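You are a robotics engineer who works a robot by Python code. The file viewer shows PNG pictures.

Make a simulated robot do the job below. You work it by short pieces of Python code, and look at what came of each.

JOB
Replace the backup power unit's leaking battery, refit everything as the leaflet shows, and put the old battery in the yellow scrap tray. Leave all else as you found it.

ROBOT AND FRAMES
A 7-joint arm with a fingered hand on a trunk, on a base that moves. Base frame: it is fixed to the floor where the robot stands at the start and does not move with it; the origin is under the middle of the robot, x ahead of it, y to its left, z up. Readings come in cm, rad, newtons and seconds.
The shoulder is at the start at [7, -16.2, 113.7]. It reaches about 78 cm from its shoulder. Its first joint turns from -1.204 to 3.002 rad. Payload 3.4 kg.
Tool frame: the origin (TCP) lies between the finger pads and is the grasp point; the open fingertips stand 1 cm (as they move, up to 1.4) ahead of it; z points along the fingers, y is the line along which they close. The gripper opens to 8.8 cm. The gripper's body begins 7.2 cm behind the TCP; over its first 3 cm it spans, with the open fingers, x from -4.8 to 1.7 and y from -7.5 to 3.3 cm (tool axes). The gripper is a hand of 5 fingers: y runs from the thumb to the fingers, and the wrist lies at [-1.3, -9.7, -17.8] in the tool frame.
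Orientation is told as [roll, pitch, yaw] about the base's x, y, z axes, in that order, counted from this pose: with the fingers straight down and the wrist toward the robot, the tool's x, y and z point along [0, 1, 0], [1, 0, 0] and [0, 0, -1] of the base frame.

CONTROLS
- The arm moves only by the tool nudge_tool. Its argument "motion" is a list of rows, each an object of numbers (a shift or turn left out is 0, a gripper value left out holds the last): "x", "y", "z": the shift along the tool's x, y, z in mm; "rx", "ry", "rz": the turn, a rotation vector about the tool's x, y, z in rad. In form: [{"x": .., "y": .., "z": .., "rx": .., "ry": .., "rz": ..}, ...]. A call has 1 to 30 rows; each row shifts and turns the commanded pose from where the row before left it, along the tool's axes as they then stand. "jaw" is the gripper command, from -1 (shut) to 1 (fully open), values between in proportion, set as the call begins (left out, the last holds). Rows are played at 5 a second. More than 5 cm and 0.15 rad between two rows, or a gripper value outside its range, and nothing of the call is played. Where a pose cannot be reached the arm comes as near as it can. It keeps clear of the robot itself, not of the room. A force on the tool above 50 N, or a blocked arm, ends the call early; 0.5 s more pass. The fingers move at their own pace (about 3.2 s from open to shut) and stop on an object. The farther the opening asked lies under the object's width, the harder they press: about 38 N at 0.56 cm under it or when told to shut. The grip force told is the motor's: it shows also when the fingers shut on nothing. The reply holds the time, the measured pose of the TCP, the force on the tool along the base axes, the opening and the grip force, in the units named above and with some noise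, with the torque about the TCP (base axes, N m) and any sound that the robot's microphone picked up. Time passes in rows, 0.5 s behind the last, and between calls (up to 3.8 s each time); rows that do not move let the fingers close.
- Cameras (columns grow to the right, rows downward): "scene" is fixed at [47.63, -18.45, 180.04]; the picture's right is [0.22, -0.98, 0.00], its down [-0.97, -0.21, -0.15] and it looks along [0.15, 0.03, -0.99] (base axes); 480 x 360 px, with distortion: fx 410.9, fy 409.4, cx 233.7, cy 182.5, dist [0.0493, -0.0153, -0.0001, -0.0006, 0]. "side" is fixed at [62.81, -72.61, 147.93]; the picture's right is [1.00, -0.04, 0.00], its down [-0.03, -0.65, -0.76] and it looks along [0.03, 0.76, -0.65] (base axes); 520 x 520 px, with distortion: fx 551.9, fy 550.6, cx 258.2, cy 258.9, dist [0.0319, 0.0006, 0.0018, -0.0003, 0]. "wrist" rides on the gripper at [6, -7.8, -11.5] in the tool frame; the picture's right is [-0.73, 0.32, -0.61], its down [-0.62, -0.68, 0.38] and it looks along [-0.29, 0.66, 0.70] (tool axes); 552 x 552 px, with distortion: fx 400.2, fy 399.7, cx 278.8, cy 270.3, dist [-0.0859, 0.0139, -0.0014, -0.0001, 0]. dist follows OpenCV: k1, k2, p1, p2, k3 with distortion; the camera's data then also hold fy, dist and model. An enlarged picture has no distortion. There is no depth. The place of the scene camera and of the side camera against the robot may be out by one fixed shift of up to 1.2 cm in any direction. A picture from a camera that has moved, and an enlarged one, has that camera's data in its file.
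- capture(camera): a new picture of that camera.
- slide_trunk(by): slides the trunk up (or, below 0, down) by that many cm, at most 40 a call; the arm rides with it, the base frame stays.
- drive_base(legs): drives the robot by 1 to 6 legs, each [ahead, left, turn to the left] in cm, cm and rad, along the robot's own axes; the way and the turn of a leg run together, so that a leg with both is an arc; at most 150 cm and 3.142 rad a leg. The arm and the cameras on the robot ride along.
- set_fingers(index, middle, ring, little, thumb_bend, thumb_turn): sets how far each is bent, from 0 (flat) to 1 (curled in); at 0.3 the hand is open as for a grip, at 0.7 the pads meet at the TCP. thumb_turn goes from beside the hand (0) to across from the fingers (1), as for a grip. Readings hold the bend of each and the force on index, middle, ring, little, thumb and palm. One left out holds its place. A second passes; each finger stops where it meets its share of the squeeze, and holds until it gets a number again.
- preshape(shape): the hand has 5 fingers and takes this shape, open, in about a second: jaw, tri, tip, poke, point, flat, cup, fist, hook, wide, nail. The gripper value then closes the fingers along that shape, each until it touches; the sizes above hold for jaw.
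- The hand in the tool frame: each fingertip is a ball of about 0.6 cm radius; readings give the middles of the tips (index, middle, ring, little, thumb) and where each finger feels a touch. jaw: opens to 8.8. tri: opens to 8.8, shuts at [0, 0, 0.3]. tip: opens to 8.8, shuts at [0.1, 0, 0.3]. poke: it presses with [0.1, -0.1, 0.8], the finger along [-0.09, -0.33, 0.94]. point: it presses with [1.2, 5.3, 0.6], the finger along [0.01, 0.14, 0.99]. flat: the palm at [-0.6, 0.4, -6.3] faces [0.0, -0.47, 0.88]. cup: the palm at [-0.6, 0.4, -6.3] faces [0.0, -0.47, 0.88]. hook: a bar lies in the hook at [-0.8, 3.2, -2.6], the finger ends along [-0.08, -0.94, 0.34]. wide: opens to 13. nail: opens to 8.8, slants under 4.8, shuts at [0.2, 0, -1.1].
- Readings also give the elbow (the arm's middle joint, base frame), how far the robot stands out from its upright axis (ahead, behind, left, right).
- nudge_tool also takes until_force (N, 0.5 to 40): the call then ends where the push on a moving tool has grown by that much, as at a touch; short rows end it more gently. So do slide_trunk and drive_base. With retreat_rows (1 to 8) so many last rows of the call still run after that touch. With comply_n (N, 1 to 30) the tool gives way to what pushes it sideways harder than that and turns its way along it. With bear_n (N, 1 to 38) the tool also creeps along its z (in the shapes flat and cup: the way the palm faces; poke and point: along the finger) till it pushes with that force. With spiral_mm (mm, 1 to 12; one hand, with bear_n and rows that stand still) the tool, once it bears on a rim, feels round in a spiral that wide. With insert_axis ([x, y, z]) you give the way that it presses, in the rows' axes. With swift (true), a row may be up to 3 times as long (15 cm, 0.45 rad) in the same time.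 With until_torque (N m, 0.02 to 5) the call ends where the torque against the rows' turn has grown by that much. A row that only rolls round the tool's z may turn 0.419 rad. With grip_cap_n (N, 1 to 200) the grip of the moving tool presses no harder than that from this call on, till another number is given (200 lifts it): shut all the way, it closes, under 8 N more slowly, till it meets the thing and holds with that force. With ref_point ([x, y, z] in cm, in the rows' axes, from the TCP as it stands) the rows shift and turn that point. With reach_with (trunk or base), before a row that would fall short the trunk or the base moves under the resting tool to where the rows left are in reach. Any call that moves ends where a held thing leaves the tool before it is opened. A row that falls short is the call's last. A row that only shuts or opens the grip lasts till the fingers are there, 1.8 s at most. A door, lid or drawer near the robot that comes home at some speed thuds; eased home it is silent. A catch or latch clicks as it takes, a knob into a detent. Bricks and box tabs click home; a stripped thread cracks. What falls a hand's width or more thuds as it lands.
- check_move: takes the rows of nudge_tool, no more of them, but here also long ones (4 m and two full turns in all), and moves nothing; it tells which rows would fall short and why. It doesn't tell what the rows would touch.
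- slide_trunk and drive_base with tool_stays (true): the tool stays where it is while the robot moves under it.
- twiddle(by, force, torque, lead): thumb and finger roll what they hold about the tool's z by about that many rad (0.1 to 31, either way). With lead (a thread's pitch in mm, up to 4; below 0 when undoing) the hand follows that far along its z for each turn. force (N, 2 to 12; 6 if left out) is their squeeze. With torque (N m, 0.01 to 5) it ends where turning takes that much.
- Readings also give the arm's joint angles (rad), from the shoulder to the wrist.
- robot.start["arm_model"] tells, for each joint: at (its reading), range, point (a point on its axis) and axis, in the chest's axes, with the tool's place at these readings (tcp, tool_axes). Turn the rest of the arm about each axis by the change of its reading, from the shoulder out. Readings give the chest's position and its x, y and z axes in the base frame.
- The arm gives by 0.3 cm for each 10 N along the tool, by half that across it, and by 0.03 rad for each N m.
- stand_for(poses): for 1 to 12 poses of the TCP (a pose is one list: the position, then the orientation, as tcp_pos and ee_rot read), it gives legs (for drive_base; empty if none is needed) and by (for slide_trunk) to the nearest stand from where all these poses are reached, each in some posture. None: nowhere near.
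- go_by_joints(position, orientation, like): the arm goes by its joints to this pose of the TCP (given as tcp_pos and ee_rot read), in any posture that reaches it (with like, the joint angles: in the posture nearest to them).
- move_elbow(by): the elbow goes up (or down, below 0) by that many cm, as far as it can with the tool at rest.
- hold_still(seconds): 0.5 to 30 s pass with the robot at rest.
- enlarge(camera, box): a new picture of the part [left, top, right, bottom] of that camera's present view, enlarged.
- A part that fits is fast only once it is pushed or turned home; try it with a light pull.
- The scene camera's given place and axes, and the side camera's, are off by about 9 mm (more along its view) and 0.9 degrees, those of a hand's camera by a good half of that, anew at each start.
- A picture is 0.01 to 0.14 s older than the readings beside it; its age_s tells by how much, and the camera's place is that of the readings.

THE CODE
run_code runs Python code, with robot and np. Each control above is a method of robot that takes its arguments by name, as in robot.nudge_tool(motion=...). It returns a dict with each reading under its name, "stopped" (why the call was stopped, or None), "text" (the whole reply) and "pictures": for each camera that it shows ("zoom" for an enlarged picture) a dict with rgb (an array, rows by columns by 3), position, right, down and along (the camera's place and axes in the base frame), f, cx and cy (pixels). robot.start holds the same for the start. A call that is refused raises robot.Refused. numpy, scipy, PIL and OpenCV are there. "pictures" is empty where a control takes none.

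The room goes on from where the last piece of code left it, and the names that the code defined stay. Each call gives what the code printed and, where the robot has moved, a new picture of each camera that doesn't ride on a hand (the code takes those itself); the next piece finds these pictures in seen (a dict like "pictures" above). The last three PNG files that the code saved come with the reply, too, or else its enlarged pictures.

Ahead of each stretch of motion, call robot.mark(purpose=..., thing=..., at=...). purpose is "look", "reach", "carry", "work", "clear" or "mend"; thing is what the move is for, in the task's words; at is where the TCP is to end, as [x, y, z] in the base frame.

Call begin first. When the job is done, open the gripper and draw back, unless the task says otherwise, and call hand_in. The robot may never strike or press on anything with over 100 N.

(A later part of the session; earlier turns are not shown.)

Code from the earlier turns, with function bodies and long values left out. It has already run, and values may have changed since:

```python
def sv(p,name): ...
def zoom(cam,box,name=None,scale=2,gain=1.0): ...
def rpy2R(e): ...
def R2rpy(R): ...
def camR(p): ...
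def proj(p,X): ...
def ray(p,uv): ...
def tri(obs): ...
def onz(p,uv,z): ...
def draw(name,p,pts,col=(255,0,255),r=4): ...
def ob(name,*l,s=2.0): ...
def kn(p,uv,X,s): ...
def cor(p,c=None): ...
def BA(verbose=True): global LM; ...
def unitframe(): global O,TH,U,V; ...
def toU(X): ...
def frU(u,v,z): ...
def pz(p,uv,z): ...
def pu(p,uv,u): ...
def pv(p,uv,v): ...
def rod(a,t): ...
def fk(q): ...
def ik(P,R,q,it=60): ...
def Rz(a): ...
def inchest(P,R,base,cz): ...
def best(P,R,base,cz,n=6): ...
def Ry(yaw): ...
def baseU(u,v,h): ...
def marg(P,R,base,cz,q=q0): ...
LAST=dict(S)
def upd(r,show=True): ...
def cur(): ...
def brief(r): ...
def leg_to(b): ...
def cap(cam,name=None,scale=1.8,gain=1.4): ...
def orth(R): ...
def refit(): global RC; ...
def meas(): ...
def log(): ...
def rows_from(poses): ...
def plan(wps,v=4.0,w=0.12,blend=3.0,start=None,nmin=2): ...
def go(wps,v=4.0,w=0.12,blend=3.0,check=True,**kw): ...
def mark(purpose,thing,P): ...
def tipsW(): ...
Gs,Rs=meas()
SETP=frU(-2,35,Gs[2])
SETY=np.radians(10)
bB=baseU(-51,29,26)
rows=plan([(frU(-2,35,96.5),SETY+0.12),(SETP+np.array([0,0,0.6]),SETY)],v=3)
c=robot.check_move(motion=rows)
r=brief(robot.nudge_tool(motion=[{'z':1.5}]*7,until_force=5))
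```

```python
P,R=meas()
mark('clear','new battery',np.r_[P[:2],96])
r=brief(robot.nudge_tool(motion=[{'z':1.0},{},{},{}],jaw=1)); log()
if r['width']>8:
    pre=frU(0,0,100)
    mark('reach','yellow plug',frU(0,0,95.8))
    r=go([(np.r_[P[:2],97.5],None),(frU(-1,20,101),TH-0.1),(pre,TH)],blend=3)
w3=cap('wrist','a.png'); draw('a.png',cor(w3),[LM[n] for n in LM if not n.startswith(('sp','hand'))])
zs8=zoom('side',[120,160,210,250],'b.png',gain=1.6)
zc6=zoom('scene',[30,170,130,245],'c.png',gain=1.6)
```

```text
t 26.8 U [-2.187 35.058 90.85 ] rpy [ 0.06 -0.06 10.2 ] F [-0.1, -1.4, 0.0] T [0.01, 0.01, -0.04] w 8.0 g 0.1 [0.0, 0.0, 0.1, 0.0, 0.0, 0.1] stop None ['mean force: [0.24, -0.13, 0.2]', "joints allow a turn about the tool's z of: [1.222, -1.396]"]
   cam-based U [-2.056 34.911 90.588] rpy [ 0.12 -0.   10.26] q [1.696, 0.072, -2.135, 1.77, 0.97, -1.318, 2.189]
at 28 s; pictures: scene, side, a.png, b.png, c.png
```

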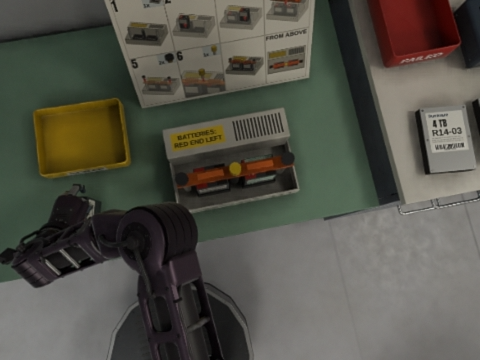

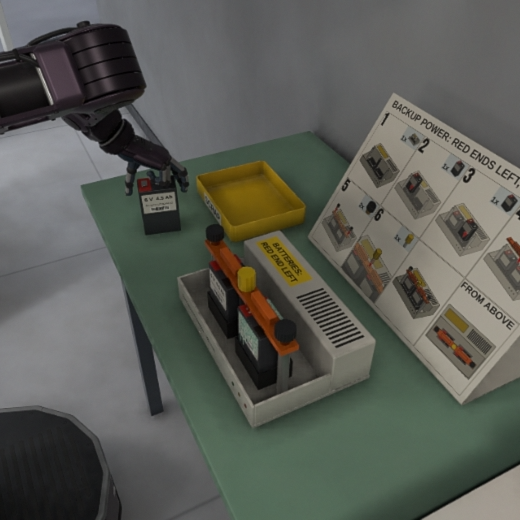

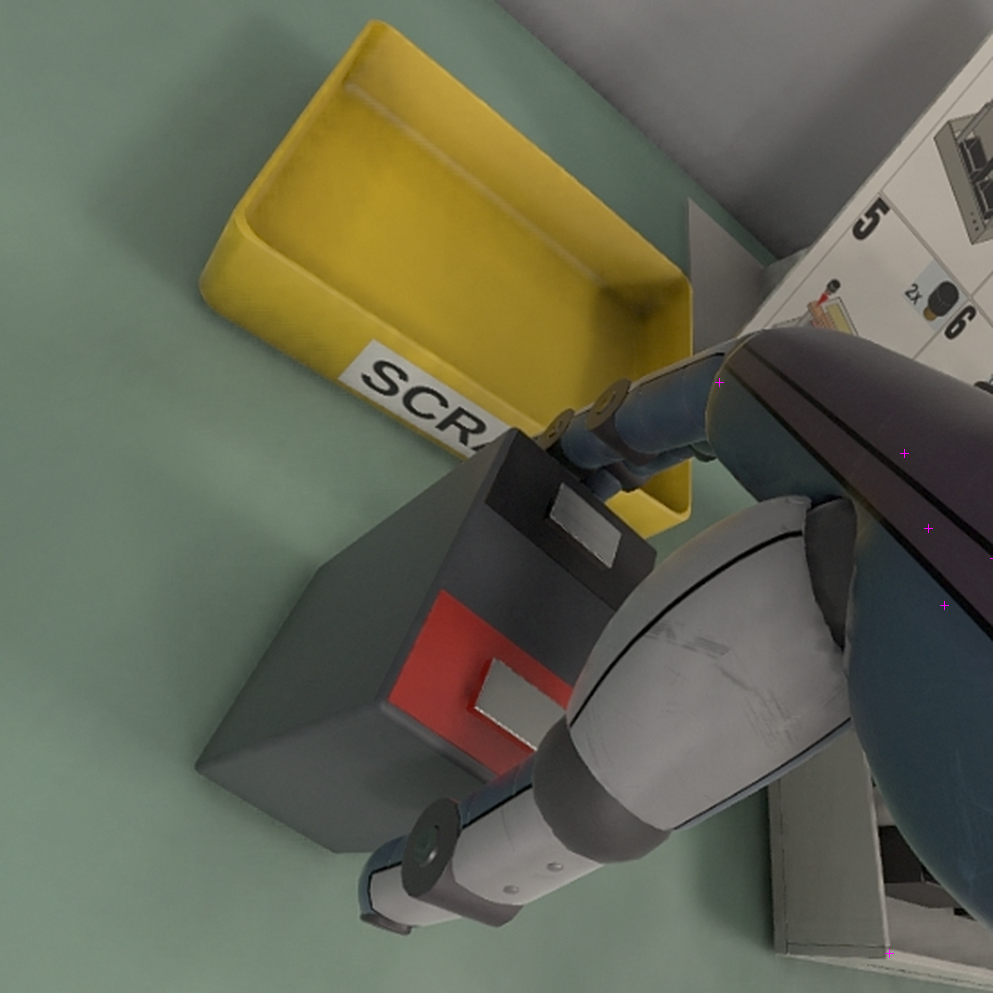

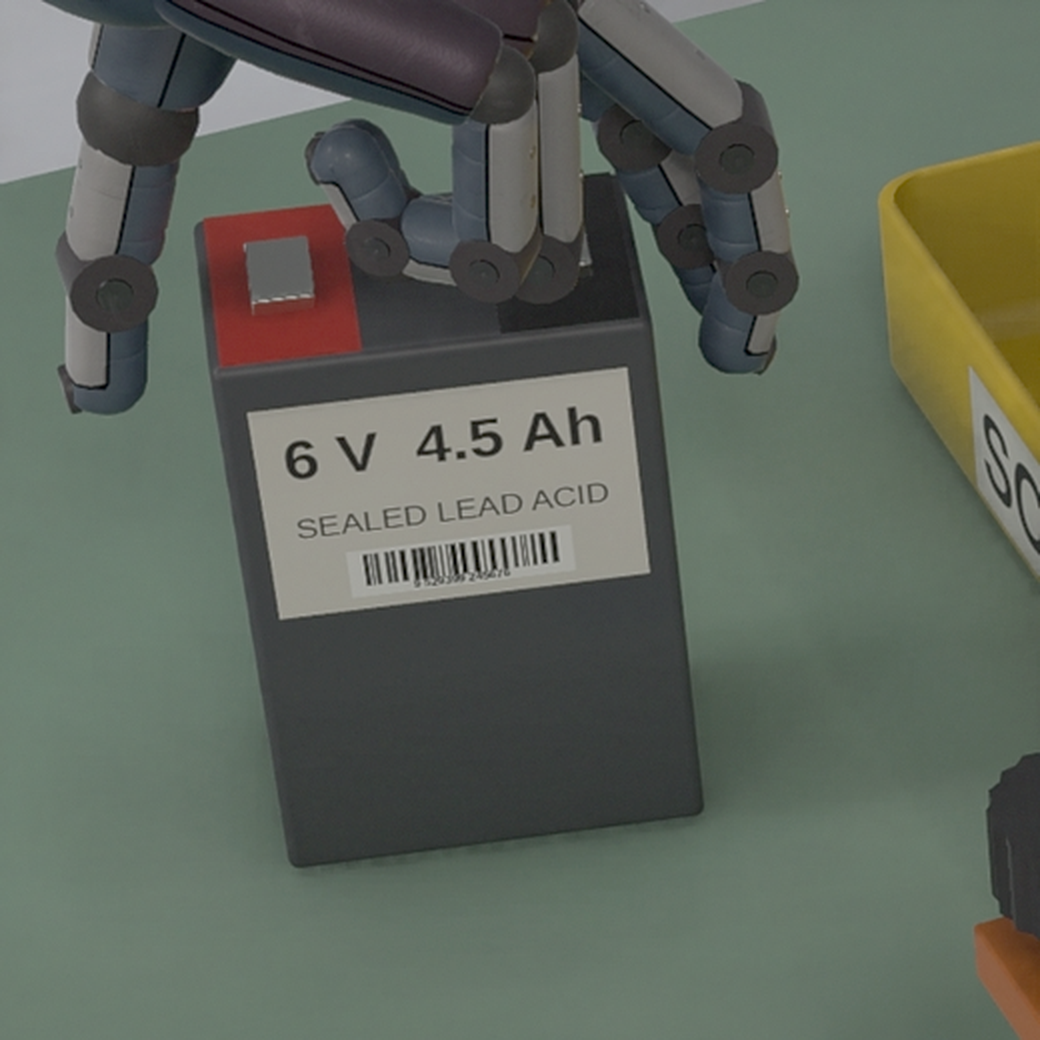

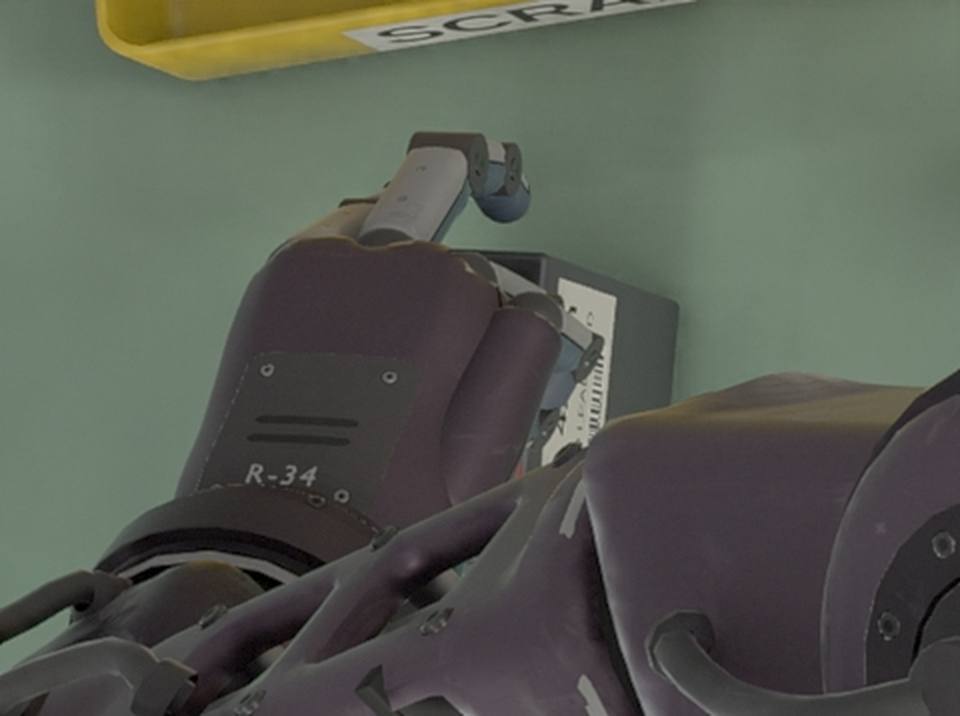

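```python
print(LAST['fingertips'])
P,R=meas()
pre=frU(0,0,100)
mark('reach','yellow plug',frU(0,0,95.8))
r=go([(np.r_[P[:2],97.5],None),(frU(-1,20,101),TH-0.1),(pre,TH)],blend=3); print(r['fingertips'])
w3=cap('wrist','a.png'); draw('a.png',cor(w3),[LM[n] for n in LM if not n.startswith(('sp','hand'))])
zs9=zoom('side',[170,170,310,310],'b.png',gain=1.6); draw('b.png',cor(zs9),tipsW())
zw6=zoom('wrist',[100,240,360,500],'c.png',gain=1.6); draw('c.png',cor(zw6),[LM[n] for n in LM if not n.startswith(('sp','hand'))])
```

```text
[[0.75, 4.92, 0.24], [-0.68, 5.03, 0.41], [-2.16, -0.49, -4.68], [-3.03, -0.75, -5.15], [0.02, -5.03, 0.16]]
t 33.9 U [ -0.228   0.11  100.25 ] rpy [ 0.11  0.11 23.89] F [1.1, -0.5, 0.2] T [-0.03, 0.0, 0.01] w 8.0 g 0.1 [0.0, 0.0, 0.0, 0.0, 0.0, 0.1] stop None ["joints allow a turn about the tool's z of: [1.396, -1.745]"]
   cam-based U [ -0.218  -0.008 100.05 ] rpy [-0.01  0.08 23.89] q [1.979, 1.267, -2.138, 1.997, 1.08, -0.922, 0.956]
[[0.75, 4.92, 0.24], [-0.68, 5.03, 0.41], [-2.16, -0.49, -4.68], [-3.03, -0.75, -5.15], [0.02, -5.03, 0.16]]
at 36 s; pictures: scene, side, a.png, b.png, c.png
```

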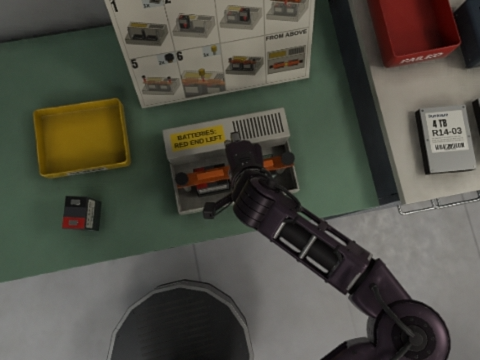

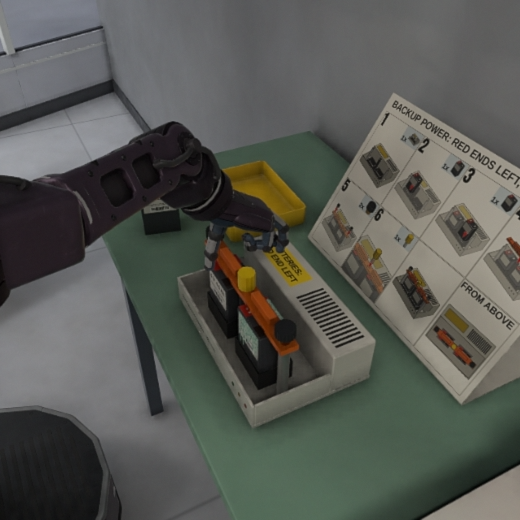

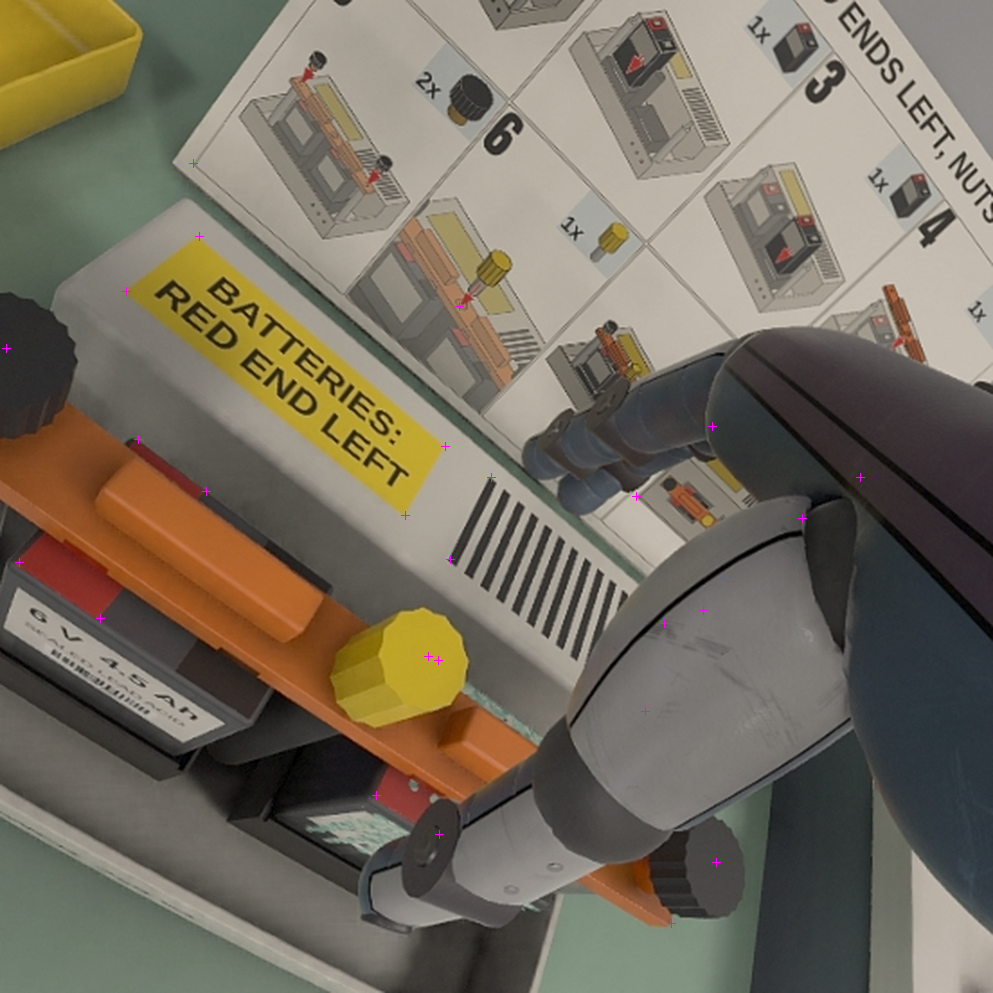

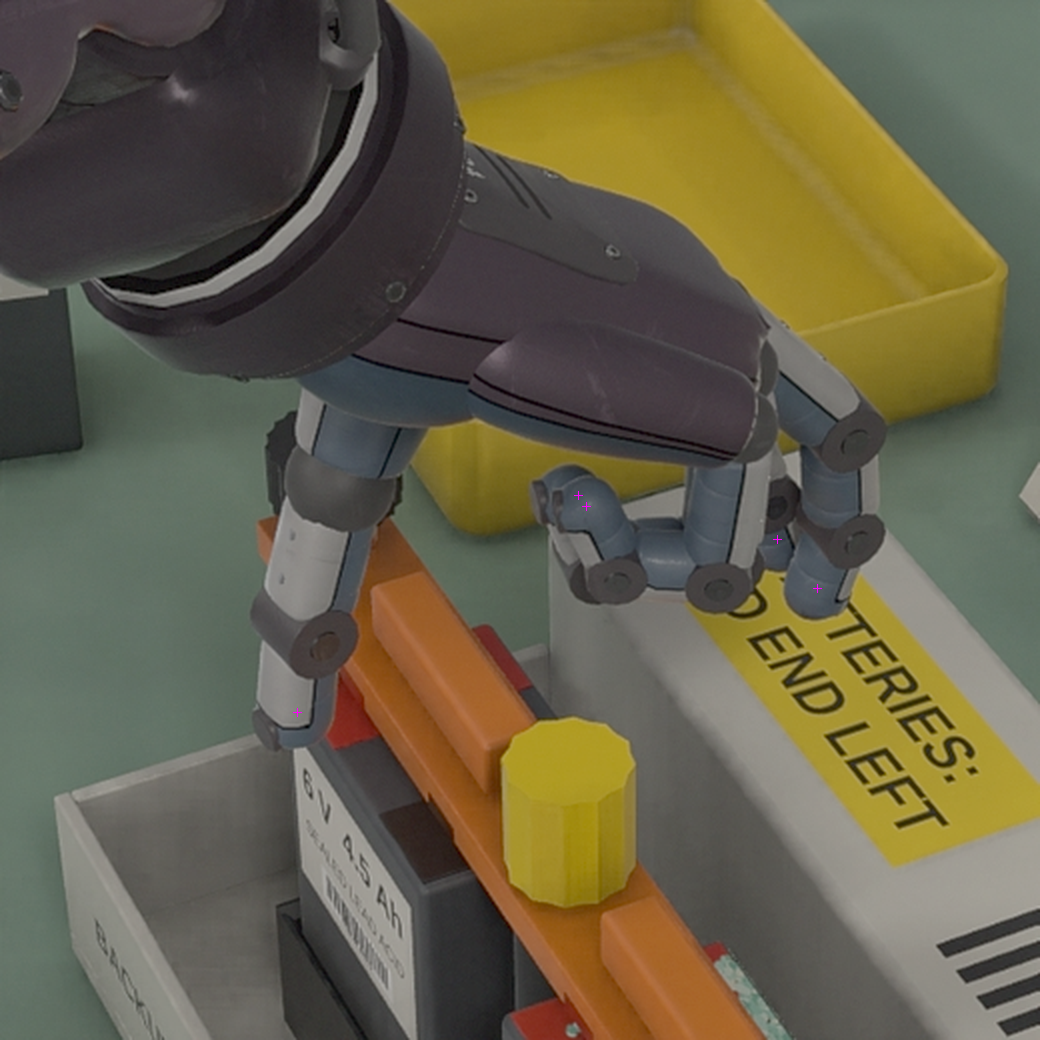

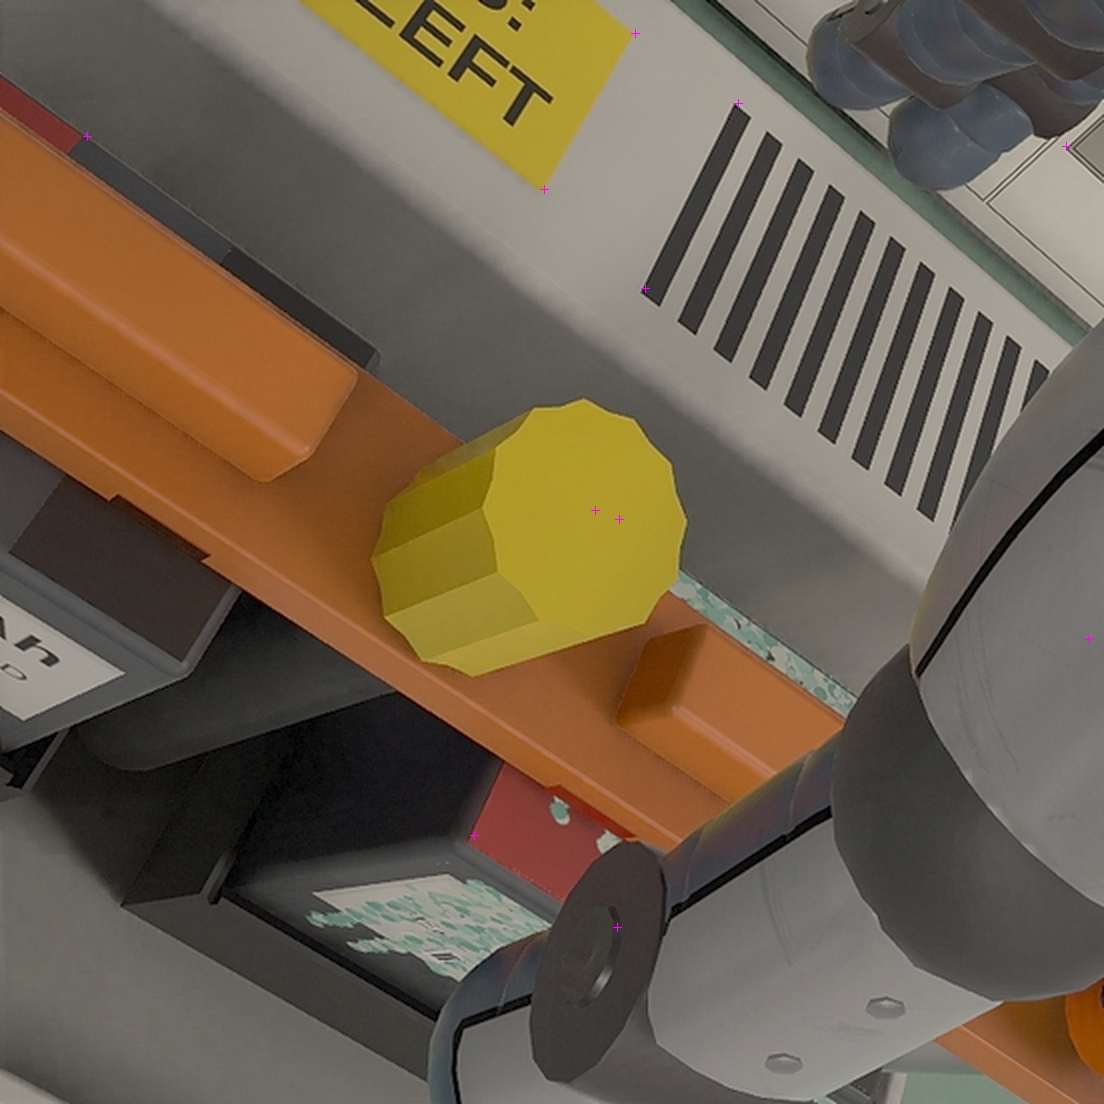

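```python
ob('plug',zw6,(586,517),s=4); ob('labFR',zw6,(632,34),s=3); ob('labNR',zw6,(542,190),s=3); ob('ventFL',zw6,(735,105),s=3); ob('ventNL',zw6,(641,292),s=3); ob('LredFR',zw6,(83,137),s=3); ob('RredNL',zw6,(466,840),s=3); ob('faBL',zw6,(1067,149),s=3)
ob('labFL',w3,(198,237)); ob('labNL',w3,(126,293)); ob('lfBL',w3,(193,163)); ob('LredNL',w3,(18,563)); ob('LredNR',w3,(98,619))
tw=tipsW(); kn(zs9,(296,712),tw[4],6); kn(zs9,(816,590),tw[1],6)
BA(False); unitframe(); refit(); print(O,np.degrees(TH),[toU(LM[n]) for n in ('plug','nutL','nutR','barNL','labFL','RredNL','spb1')])
pl=onz(cor(zw6),(586,517),LM['plug'][2]); print(toU(pl))
G=np.r_[(pl[:2]+LM['plug'][:2])/2,95.85]
r=go([(G,TH)],v=1.2,jaw=0.0)
r=brief(robot.nudge_tool(motion=[{}],jaw=-1)); print(r['fingertips']); log()
zs9=zoom('side',[190,220,300,330],'b.png',gain=1.6); draw('b.png',cor(zs9),tipsW())
zw7=zoom('wrist',[150,220,390,460],'c.png',gain=1.6); draw('c.png',cor(zw7),[LM[n] for n in LM if not n.startswith(('sp','hand'))])
```

```text
rms 0.4352451511524961
{'scene': array([ 0.836, -0.192,  0.459, -0.001, -0.011,  0.01 ]), 'side': array([ 0.005,  1.356, -0.594, -0.002, -0.001,  0.   ]), 'wrist': array([-0.147, -0.084,  0.255, -0.001,  0.008, -0.001])}
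big boxNL scene [0.908 3.015]
known [-0.356  0.962  1.055  0.345  0.445 -0.147 -0.004  1.075 -0.292  0.814 -0.04   0.258 -0.589 -0.545 -0.743 -0.125 -0.329  0.253  0.107 -1.188  1.032 -0.897
  0.606  0.093  0.844 -0.379]
[ 63.522 -17.047   0.   ] 24.13746734448112 [array([ 0.009, -0.012, 96.706]), array([-0.003, 11.182, 96.559]), array([ -0.006, -11.171,  96.563]), array([-1.283, 12.528, 93.978]), array([11.435, 12.443, 90.423]), array([-2.203, -1.986, 92.813]), array([31.725, 42.198, 82.055])]
[-0.044  0.019 96.706]
t 41.7 U [ 0.009  0.344 96.09 ] rpy [ 0.11  0.11 23.89] F [-0.3, 0.1, 0.5] T [0.01, 0.03, -0.03] w 4.37 g 0.0 [0.1, 0.1, 0.1, 0.1, 0.0, 0.0] stop None ["joints allow a turn about the tool's z of: [1.745, -1.92]"]
   cam-based U [ 0.163  0.037 95.951] rpy [ 0.07  0.01 23.93] q [1.857, 1.239, -2.152, 1.963, 0.958, -0.833, 1.045]
t 43.7 U [-0.004  0.339 96.04 ] rpy [ 0.    0.   23.89] F [0.2, -2.1, 0.3] T [-0.02, -0.04, -0.12] w 1.38 g 28.2 [15.3, 20.6, 0.0, 0.0, 27.1, 0.0] stop None ['mean force: [-0.01, 0.6, -0.02]', 'touch: [[0.71, 0.84, 0.24], [-0.46, 1.15, 0.33], -, -, [-0.01, -1.19, 0.18]]', "joints allow a turn about the tool's z of: [1.745, -1.92]"]
[[0.88, 1.16, 0.31], [-0.67, 1.39, 0.32], [-1.97, -0.61, -5.12], [-3.01, -0.65, -5.58], [0.08, -1.58, 0.17]]
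   cam-based U [ 0.067  0.088 95.833] rpy [ 0.08 -0.01 23.9 ] q [1.855, 1.239, -2.152, 1.965, 0.953, -0.833, 1.049]
at 44 s; pictures: scene, side, b.png, c.png
```

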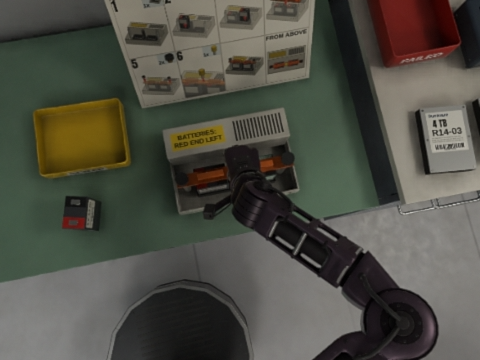

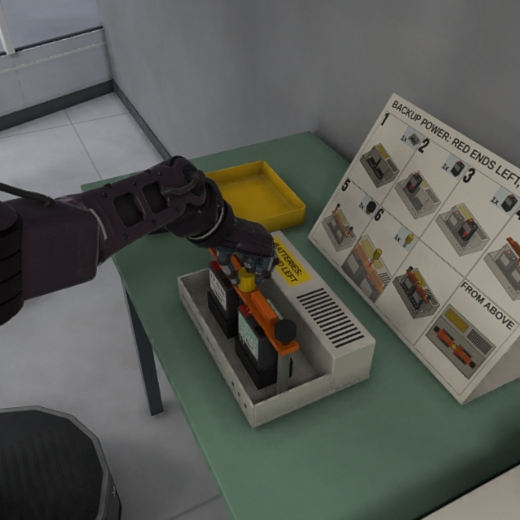

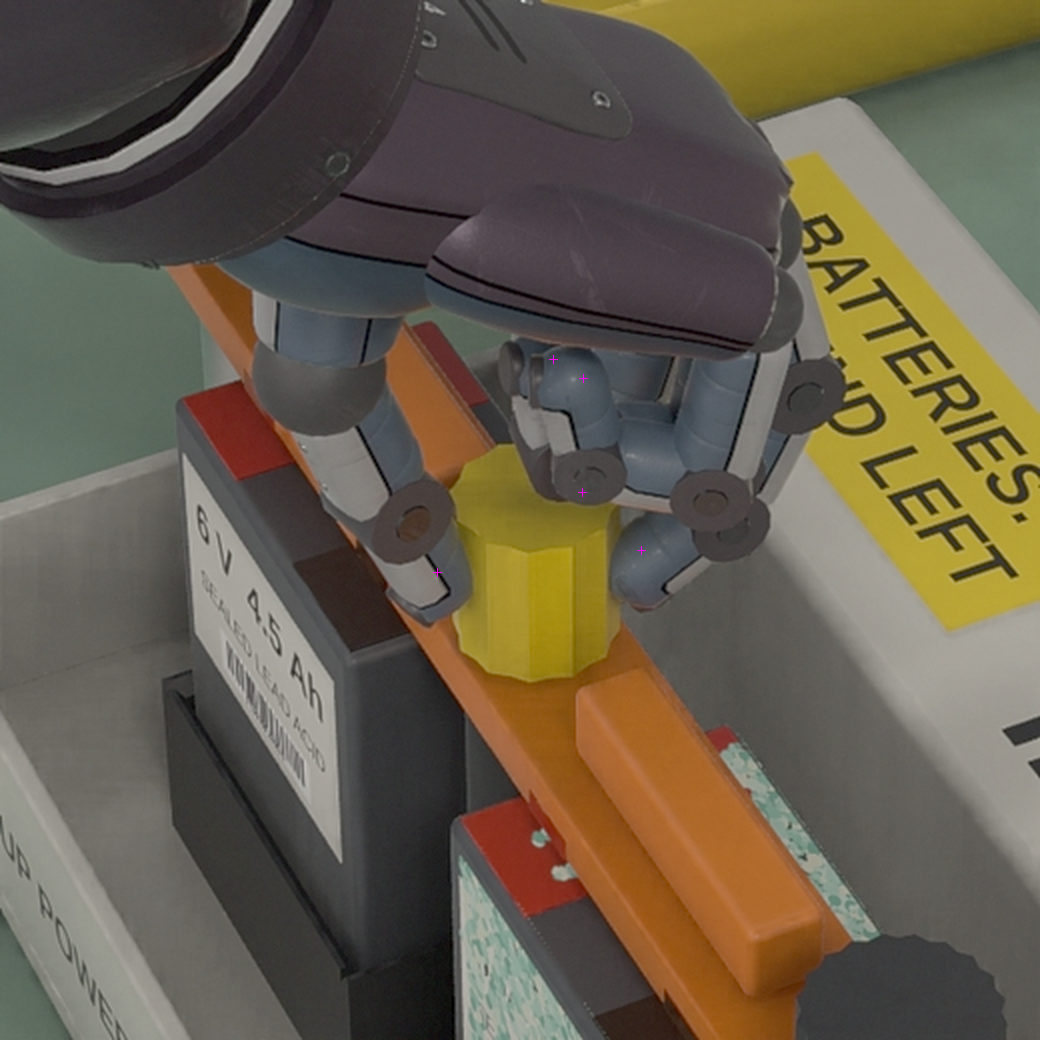

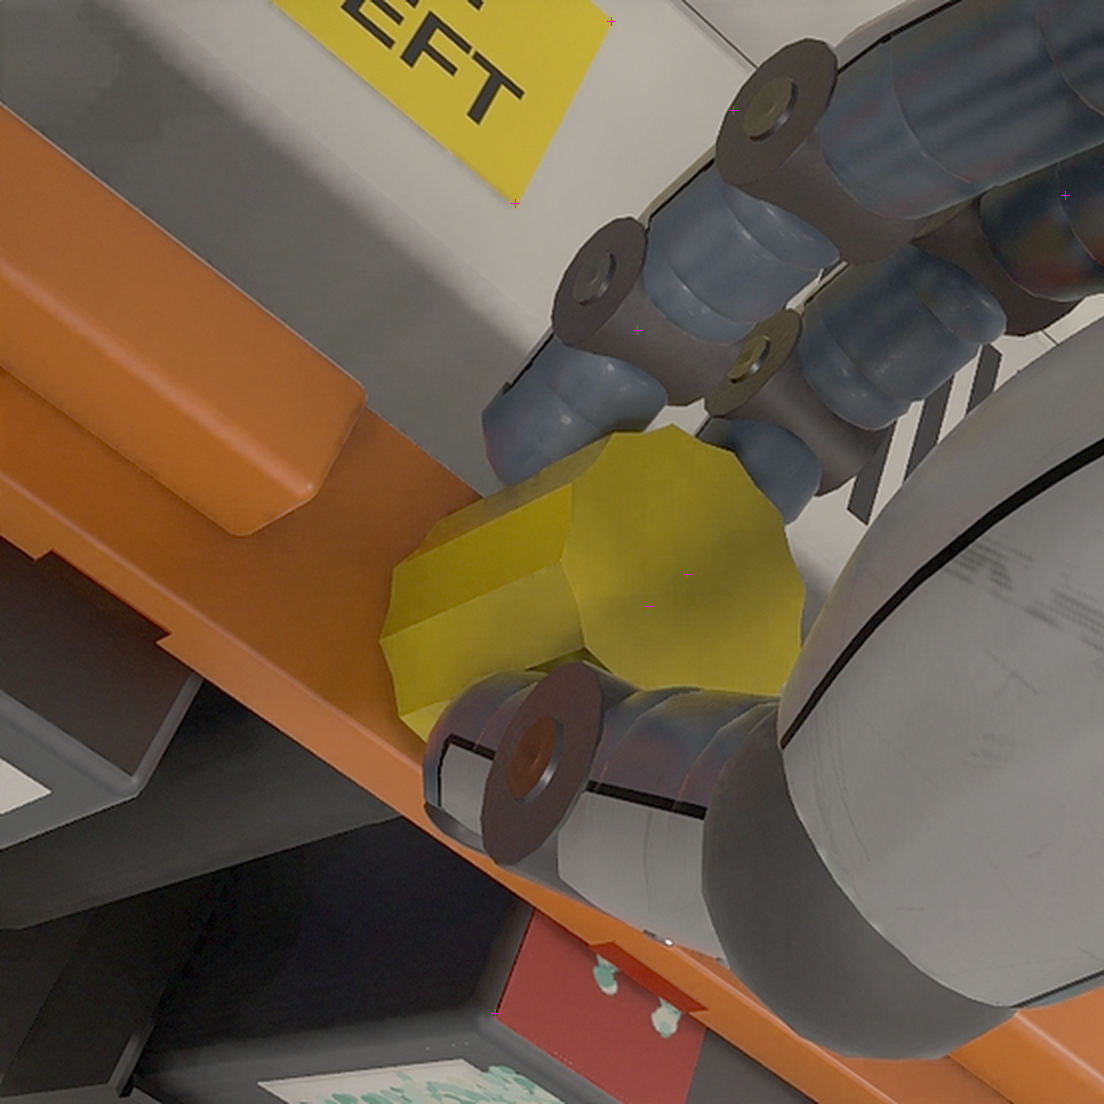

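```python
Gp,Rp=meas()
mark('work','yellow plug',Gp+np.array([0,0,4.5]))
r=brief(robot.nudge_tool(motion=[{'z':-1.5}]*6+[{'z':-4}]*9,until_force=16)); log(); print(r['fingertips'])
zs10=zoom('side',[190,200,300,310],'b.png',gain=1.6)
zw8=zoom('wrist',[150,220,390,460],'c.png',gain=1.6)
```

```text
t 47.2 U [  0.085   0.244 100.34 ] rpy [ 0.11  0.   24.41] F [-0.1, 0.3, 0.6] T [0.0, 0.0, 0.01] w 1.3 g 26.0 [13.9, 18.1, 0.0, 0.0, 24.8, 0.1] stop None ['touch: [[0.65, 0.75, 0.23], [-0.71, 1.22, 0.42], -, -, [0.04, -1.08, 0.22]]', "joints allow a turn about the tool's z of: [1.396, -1.745]", 'heard: pop']
   cam-based U [  0.108   0.104 100.415] rpy [ 0.07 -0.02 24.39] q [1.95, 1.265, -2.094, 1.988, 1.093, -0.93, 0.934]
[[1.07, 1.06, 0.25], [-0.77, 1.45, 0.37], [-2.09, -0.33, -5.53], [-3.09, -0.47, -5.92], [0.08, -1.4, 0.26]]
at 47 s; pictures: scene, side, b.png, c.png
```

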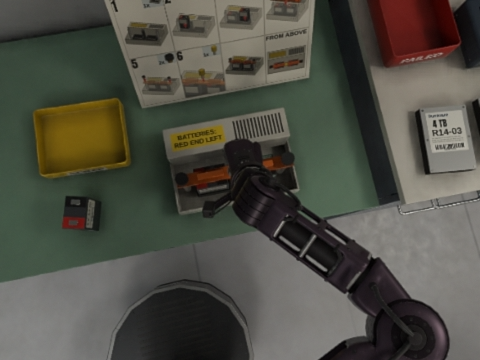

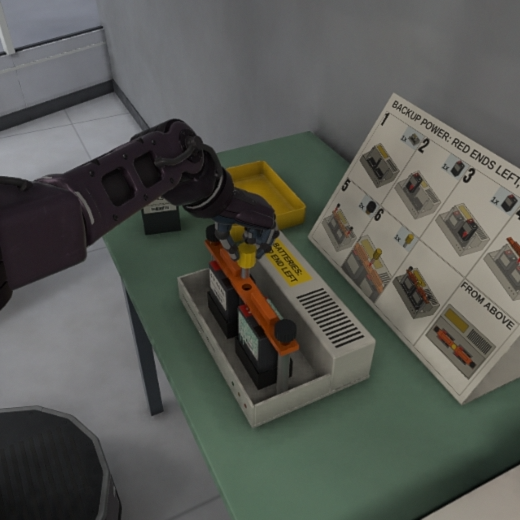

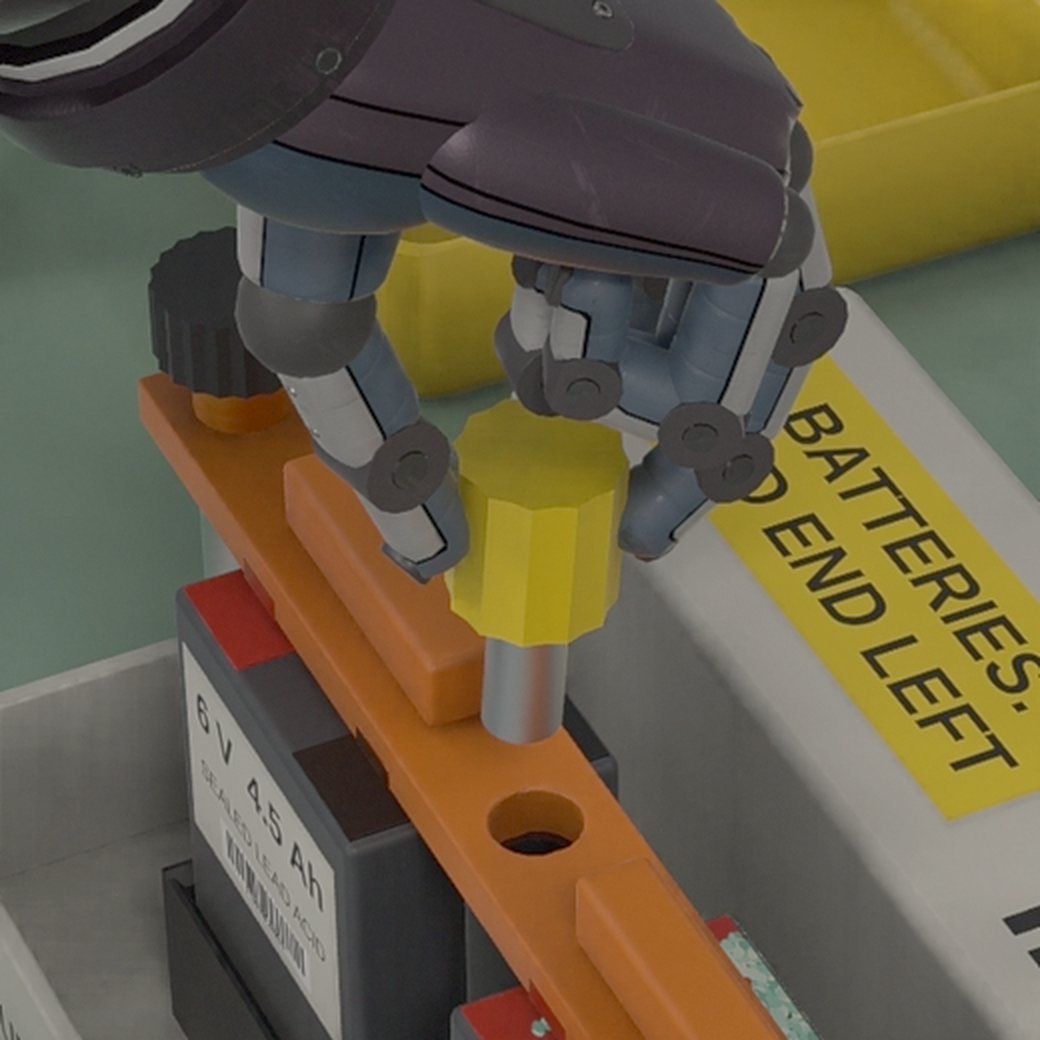

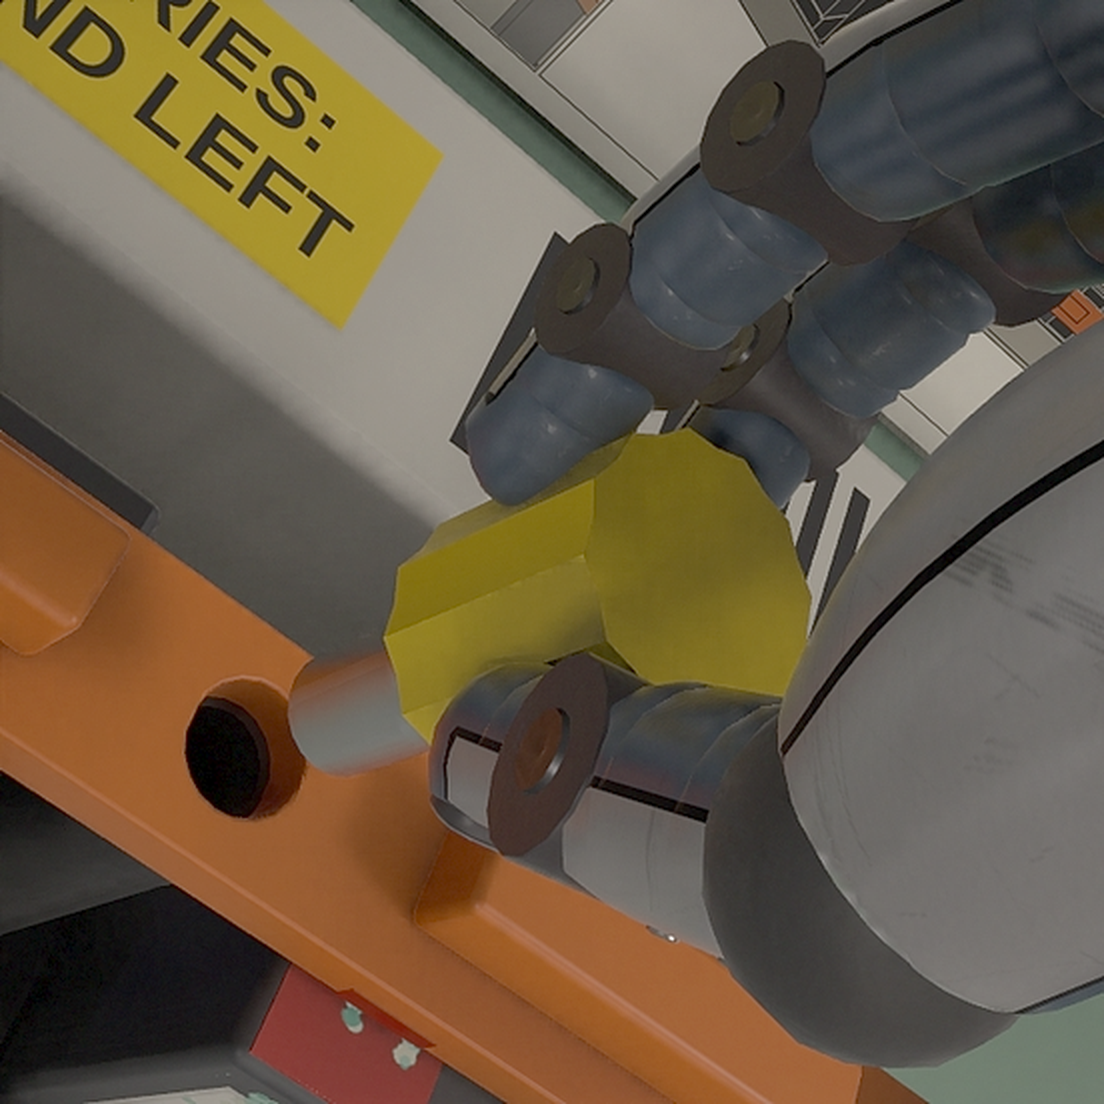

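```python
P,R=meas()
top,e1=tri([(cor(zs10),(540,453)),(cor(zw8),(698,570))]); bot,e2=tri([(cor(zs10),(521,713)),(cor(zw8),(343,714))])
hole,e3=tri([(cor(zs10),(536,822)),(cor(zw8),(246,748))])
print(toU(top),e1,toU(bot),e2,np.linalg.norm(top-bot),'hole',toU(hole),e3)
print('in tool',R.T@(top-P),R.T@(bot-P))
ZT=82.1
PLP=frU(8,-21,ZT+(P[2]-bot[2]))
mark('carry','yellow plug',PLP)
r=go([(frU(4,-7,102),TH),(frU(8,-21,100),TH),(PLP+np.array([0,0,1.2]),TH)],blend=5,v=3.5,grip_cap_n=8)
print(r['fingertips'])
def zoomat(cam,X,half,name,gain=1.6,pts=None):
    p=robot.capture(camera=cam)['pictures'][cam]; p['cam']=cam; u,v=proj(cor(p),X)[0]; H,W=p['rgb'].shape[:2]; hh=half*H/W
    u=np.clip(u,half,W-half); v=np.clip(v,hh,H-hh)
    z=zoom(cam,[u-half,v-hh,u+half,v+hh],name,gain=gain)
    if pts is not None: draw(name,cor(z),pts)
    return z
P,R=meas()
zs11=zoomat('side',P-[0,0,2],50,'b.png')
zw9=zoom('wrist',[150,220,390,460],'c.png',gain=1.6)
w4=cap('wrist','a.png')
```

```text
[  0.142  -0.12  101.175] [0.07, 0.07] [-0.151  0.094 96.177] [0.04, 0.04] 5.011646891624043 hole [ 0.006  0.041 93.939] [0.0, 0.0]
in tool [-0.223  0.033 -0.761] [-0.014 -0.26   4.238]
t 51.1 U [  7.976 -20.979  87.7  ] rpy [-0.11 -0.29 24.01] F [0.3, -0.1, 0.0] T [-0.02, 0.02, -0.01] w 1.76 g 5.5 [1.3, 4.3, 0.0, 0.0, 5.0, 0.0] stop None ['touch: [[0.3, 0.86, 0.26], [-0.7, 1.09, 0.33], -, -, [-0.02, -1.29, 0.21]]', "joints allow a turn about the tool's z of: [0.0, 0.0]"]
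   cam-based U [  7.919 -21.141  87.763] rpy [-0.27 -0.18 24.06] q [1.316, 0.998, -1.808, 0.663, 2.208, -0.593, -0.576]
[[0.7, 1.21, 0.36], [-0.72, 1.51, 0.26], [-2.12, -0.38, -5.5], [-3.09, -0.53, -5.87], [0.13, -1.64, 0.17]]
at 51 s; pictures: scene, side, b.png, c.png, a.png
```

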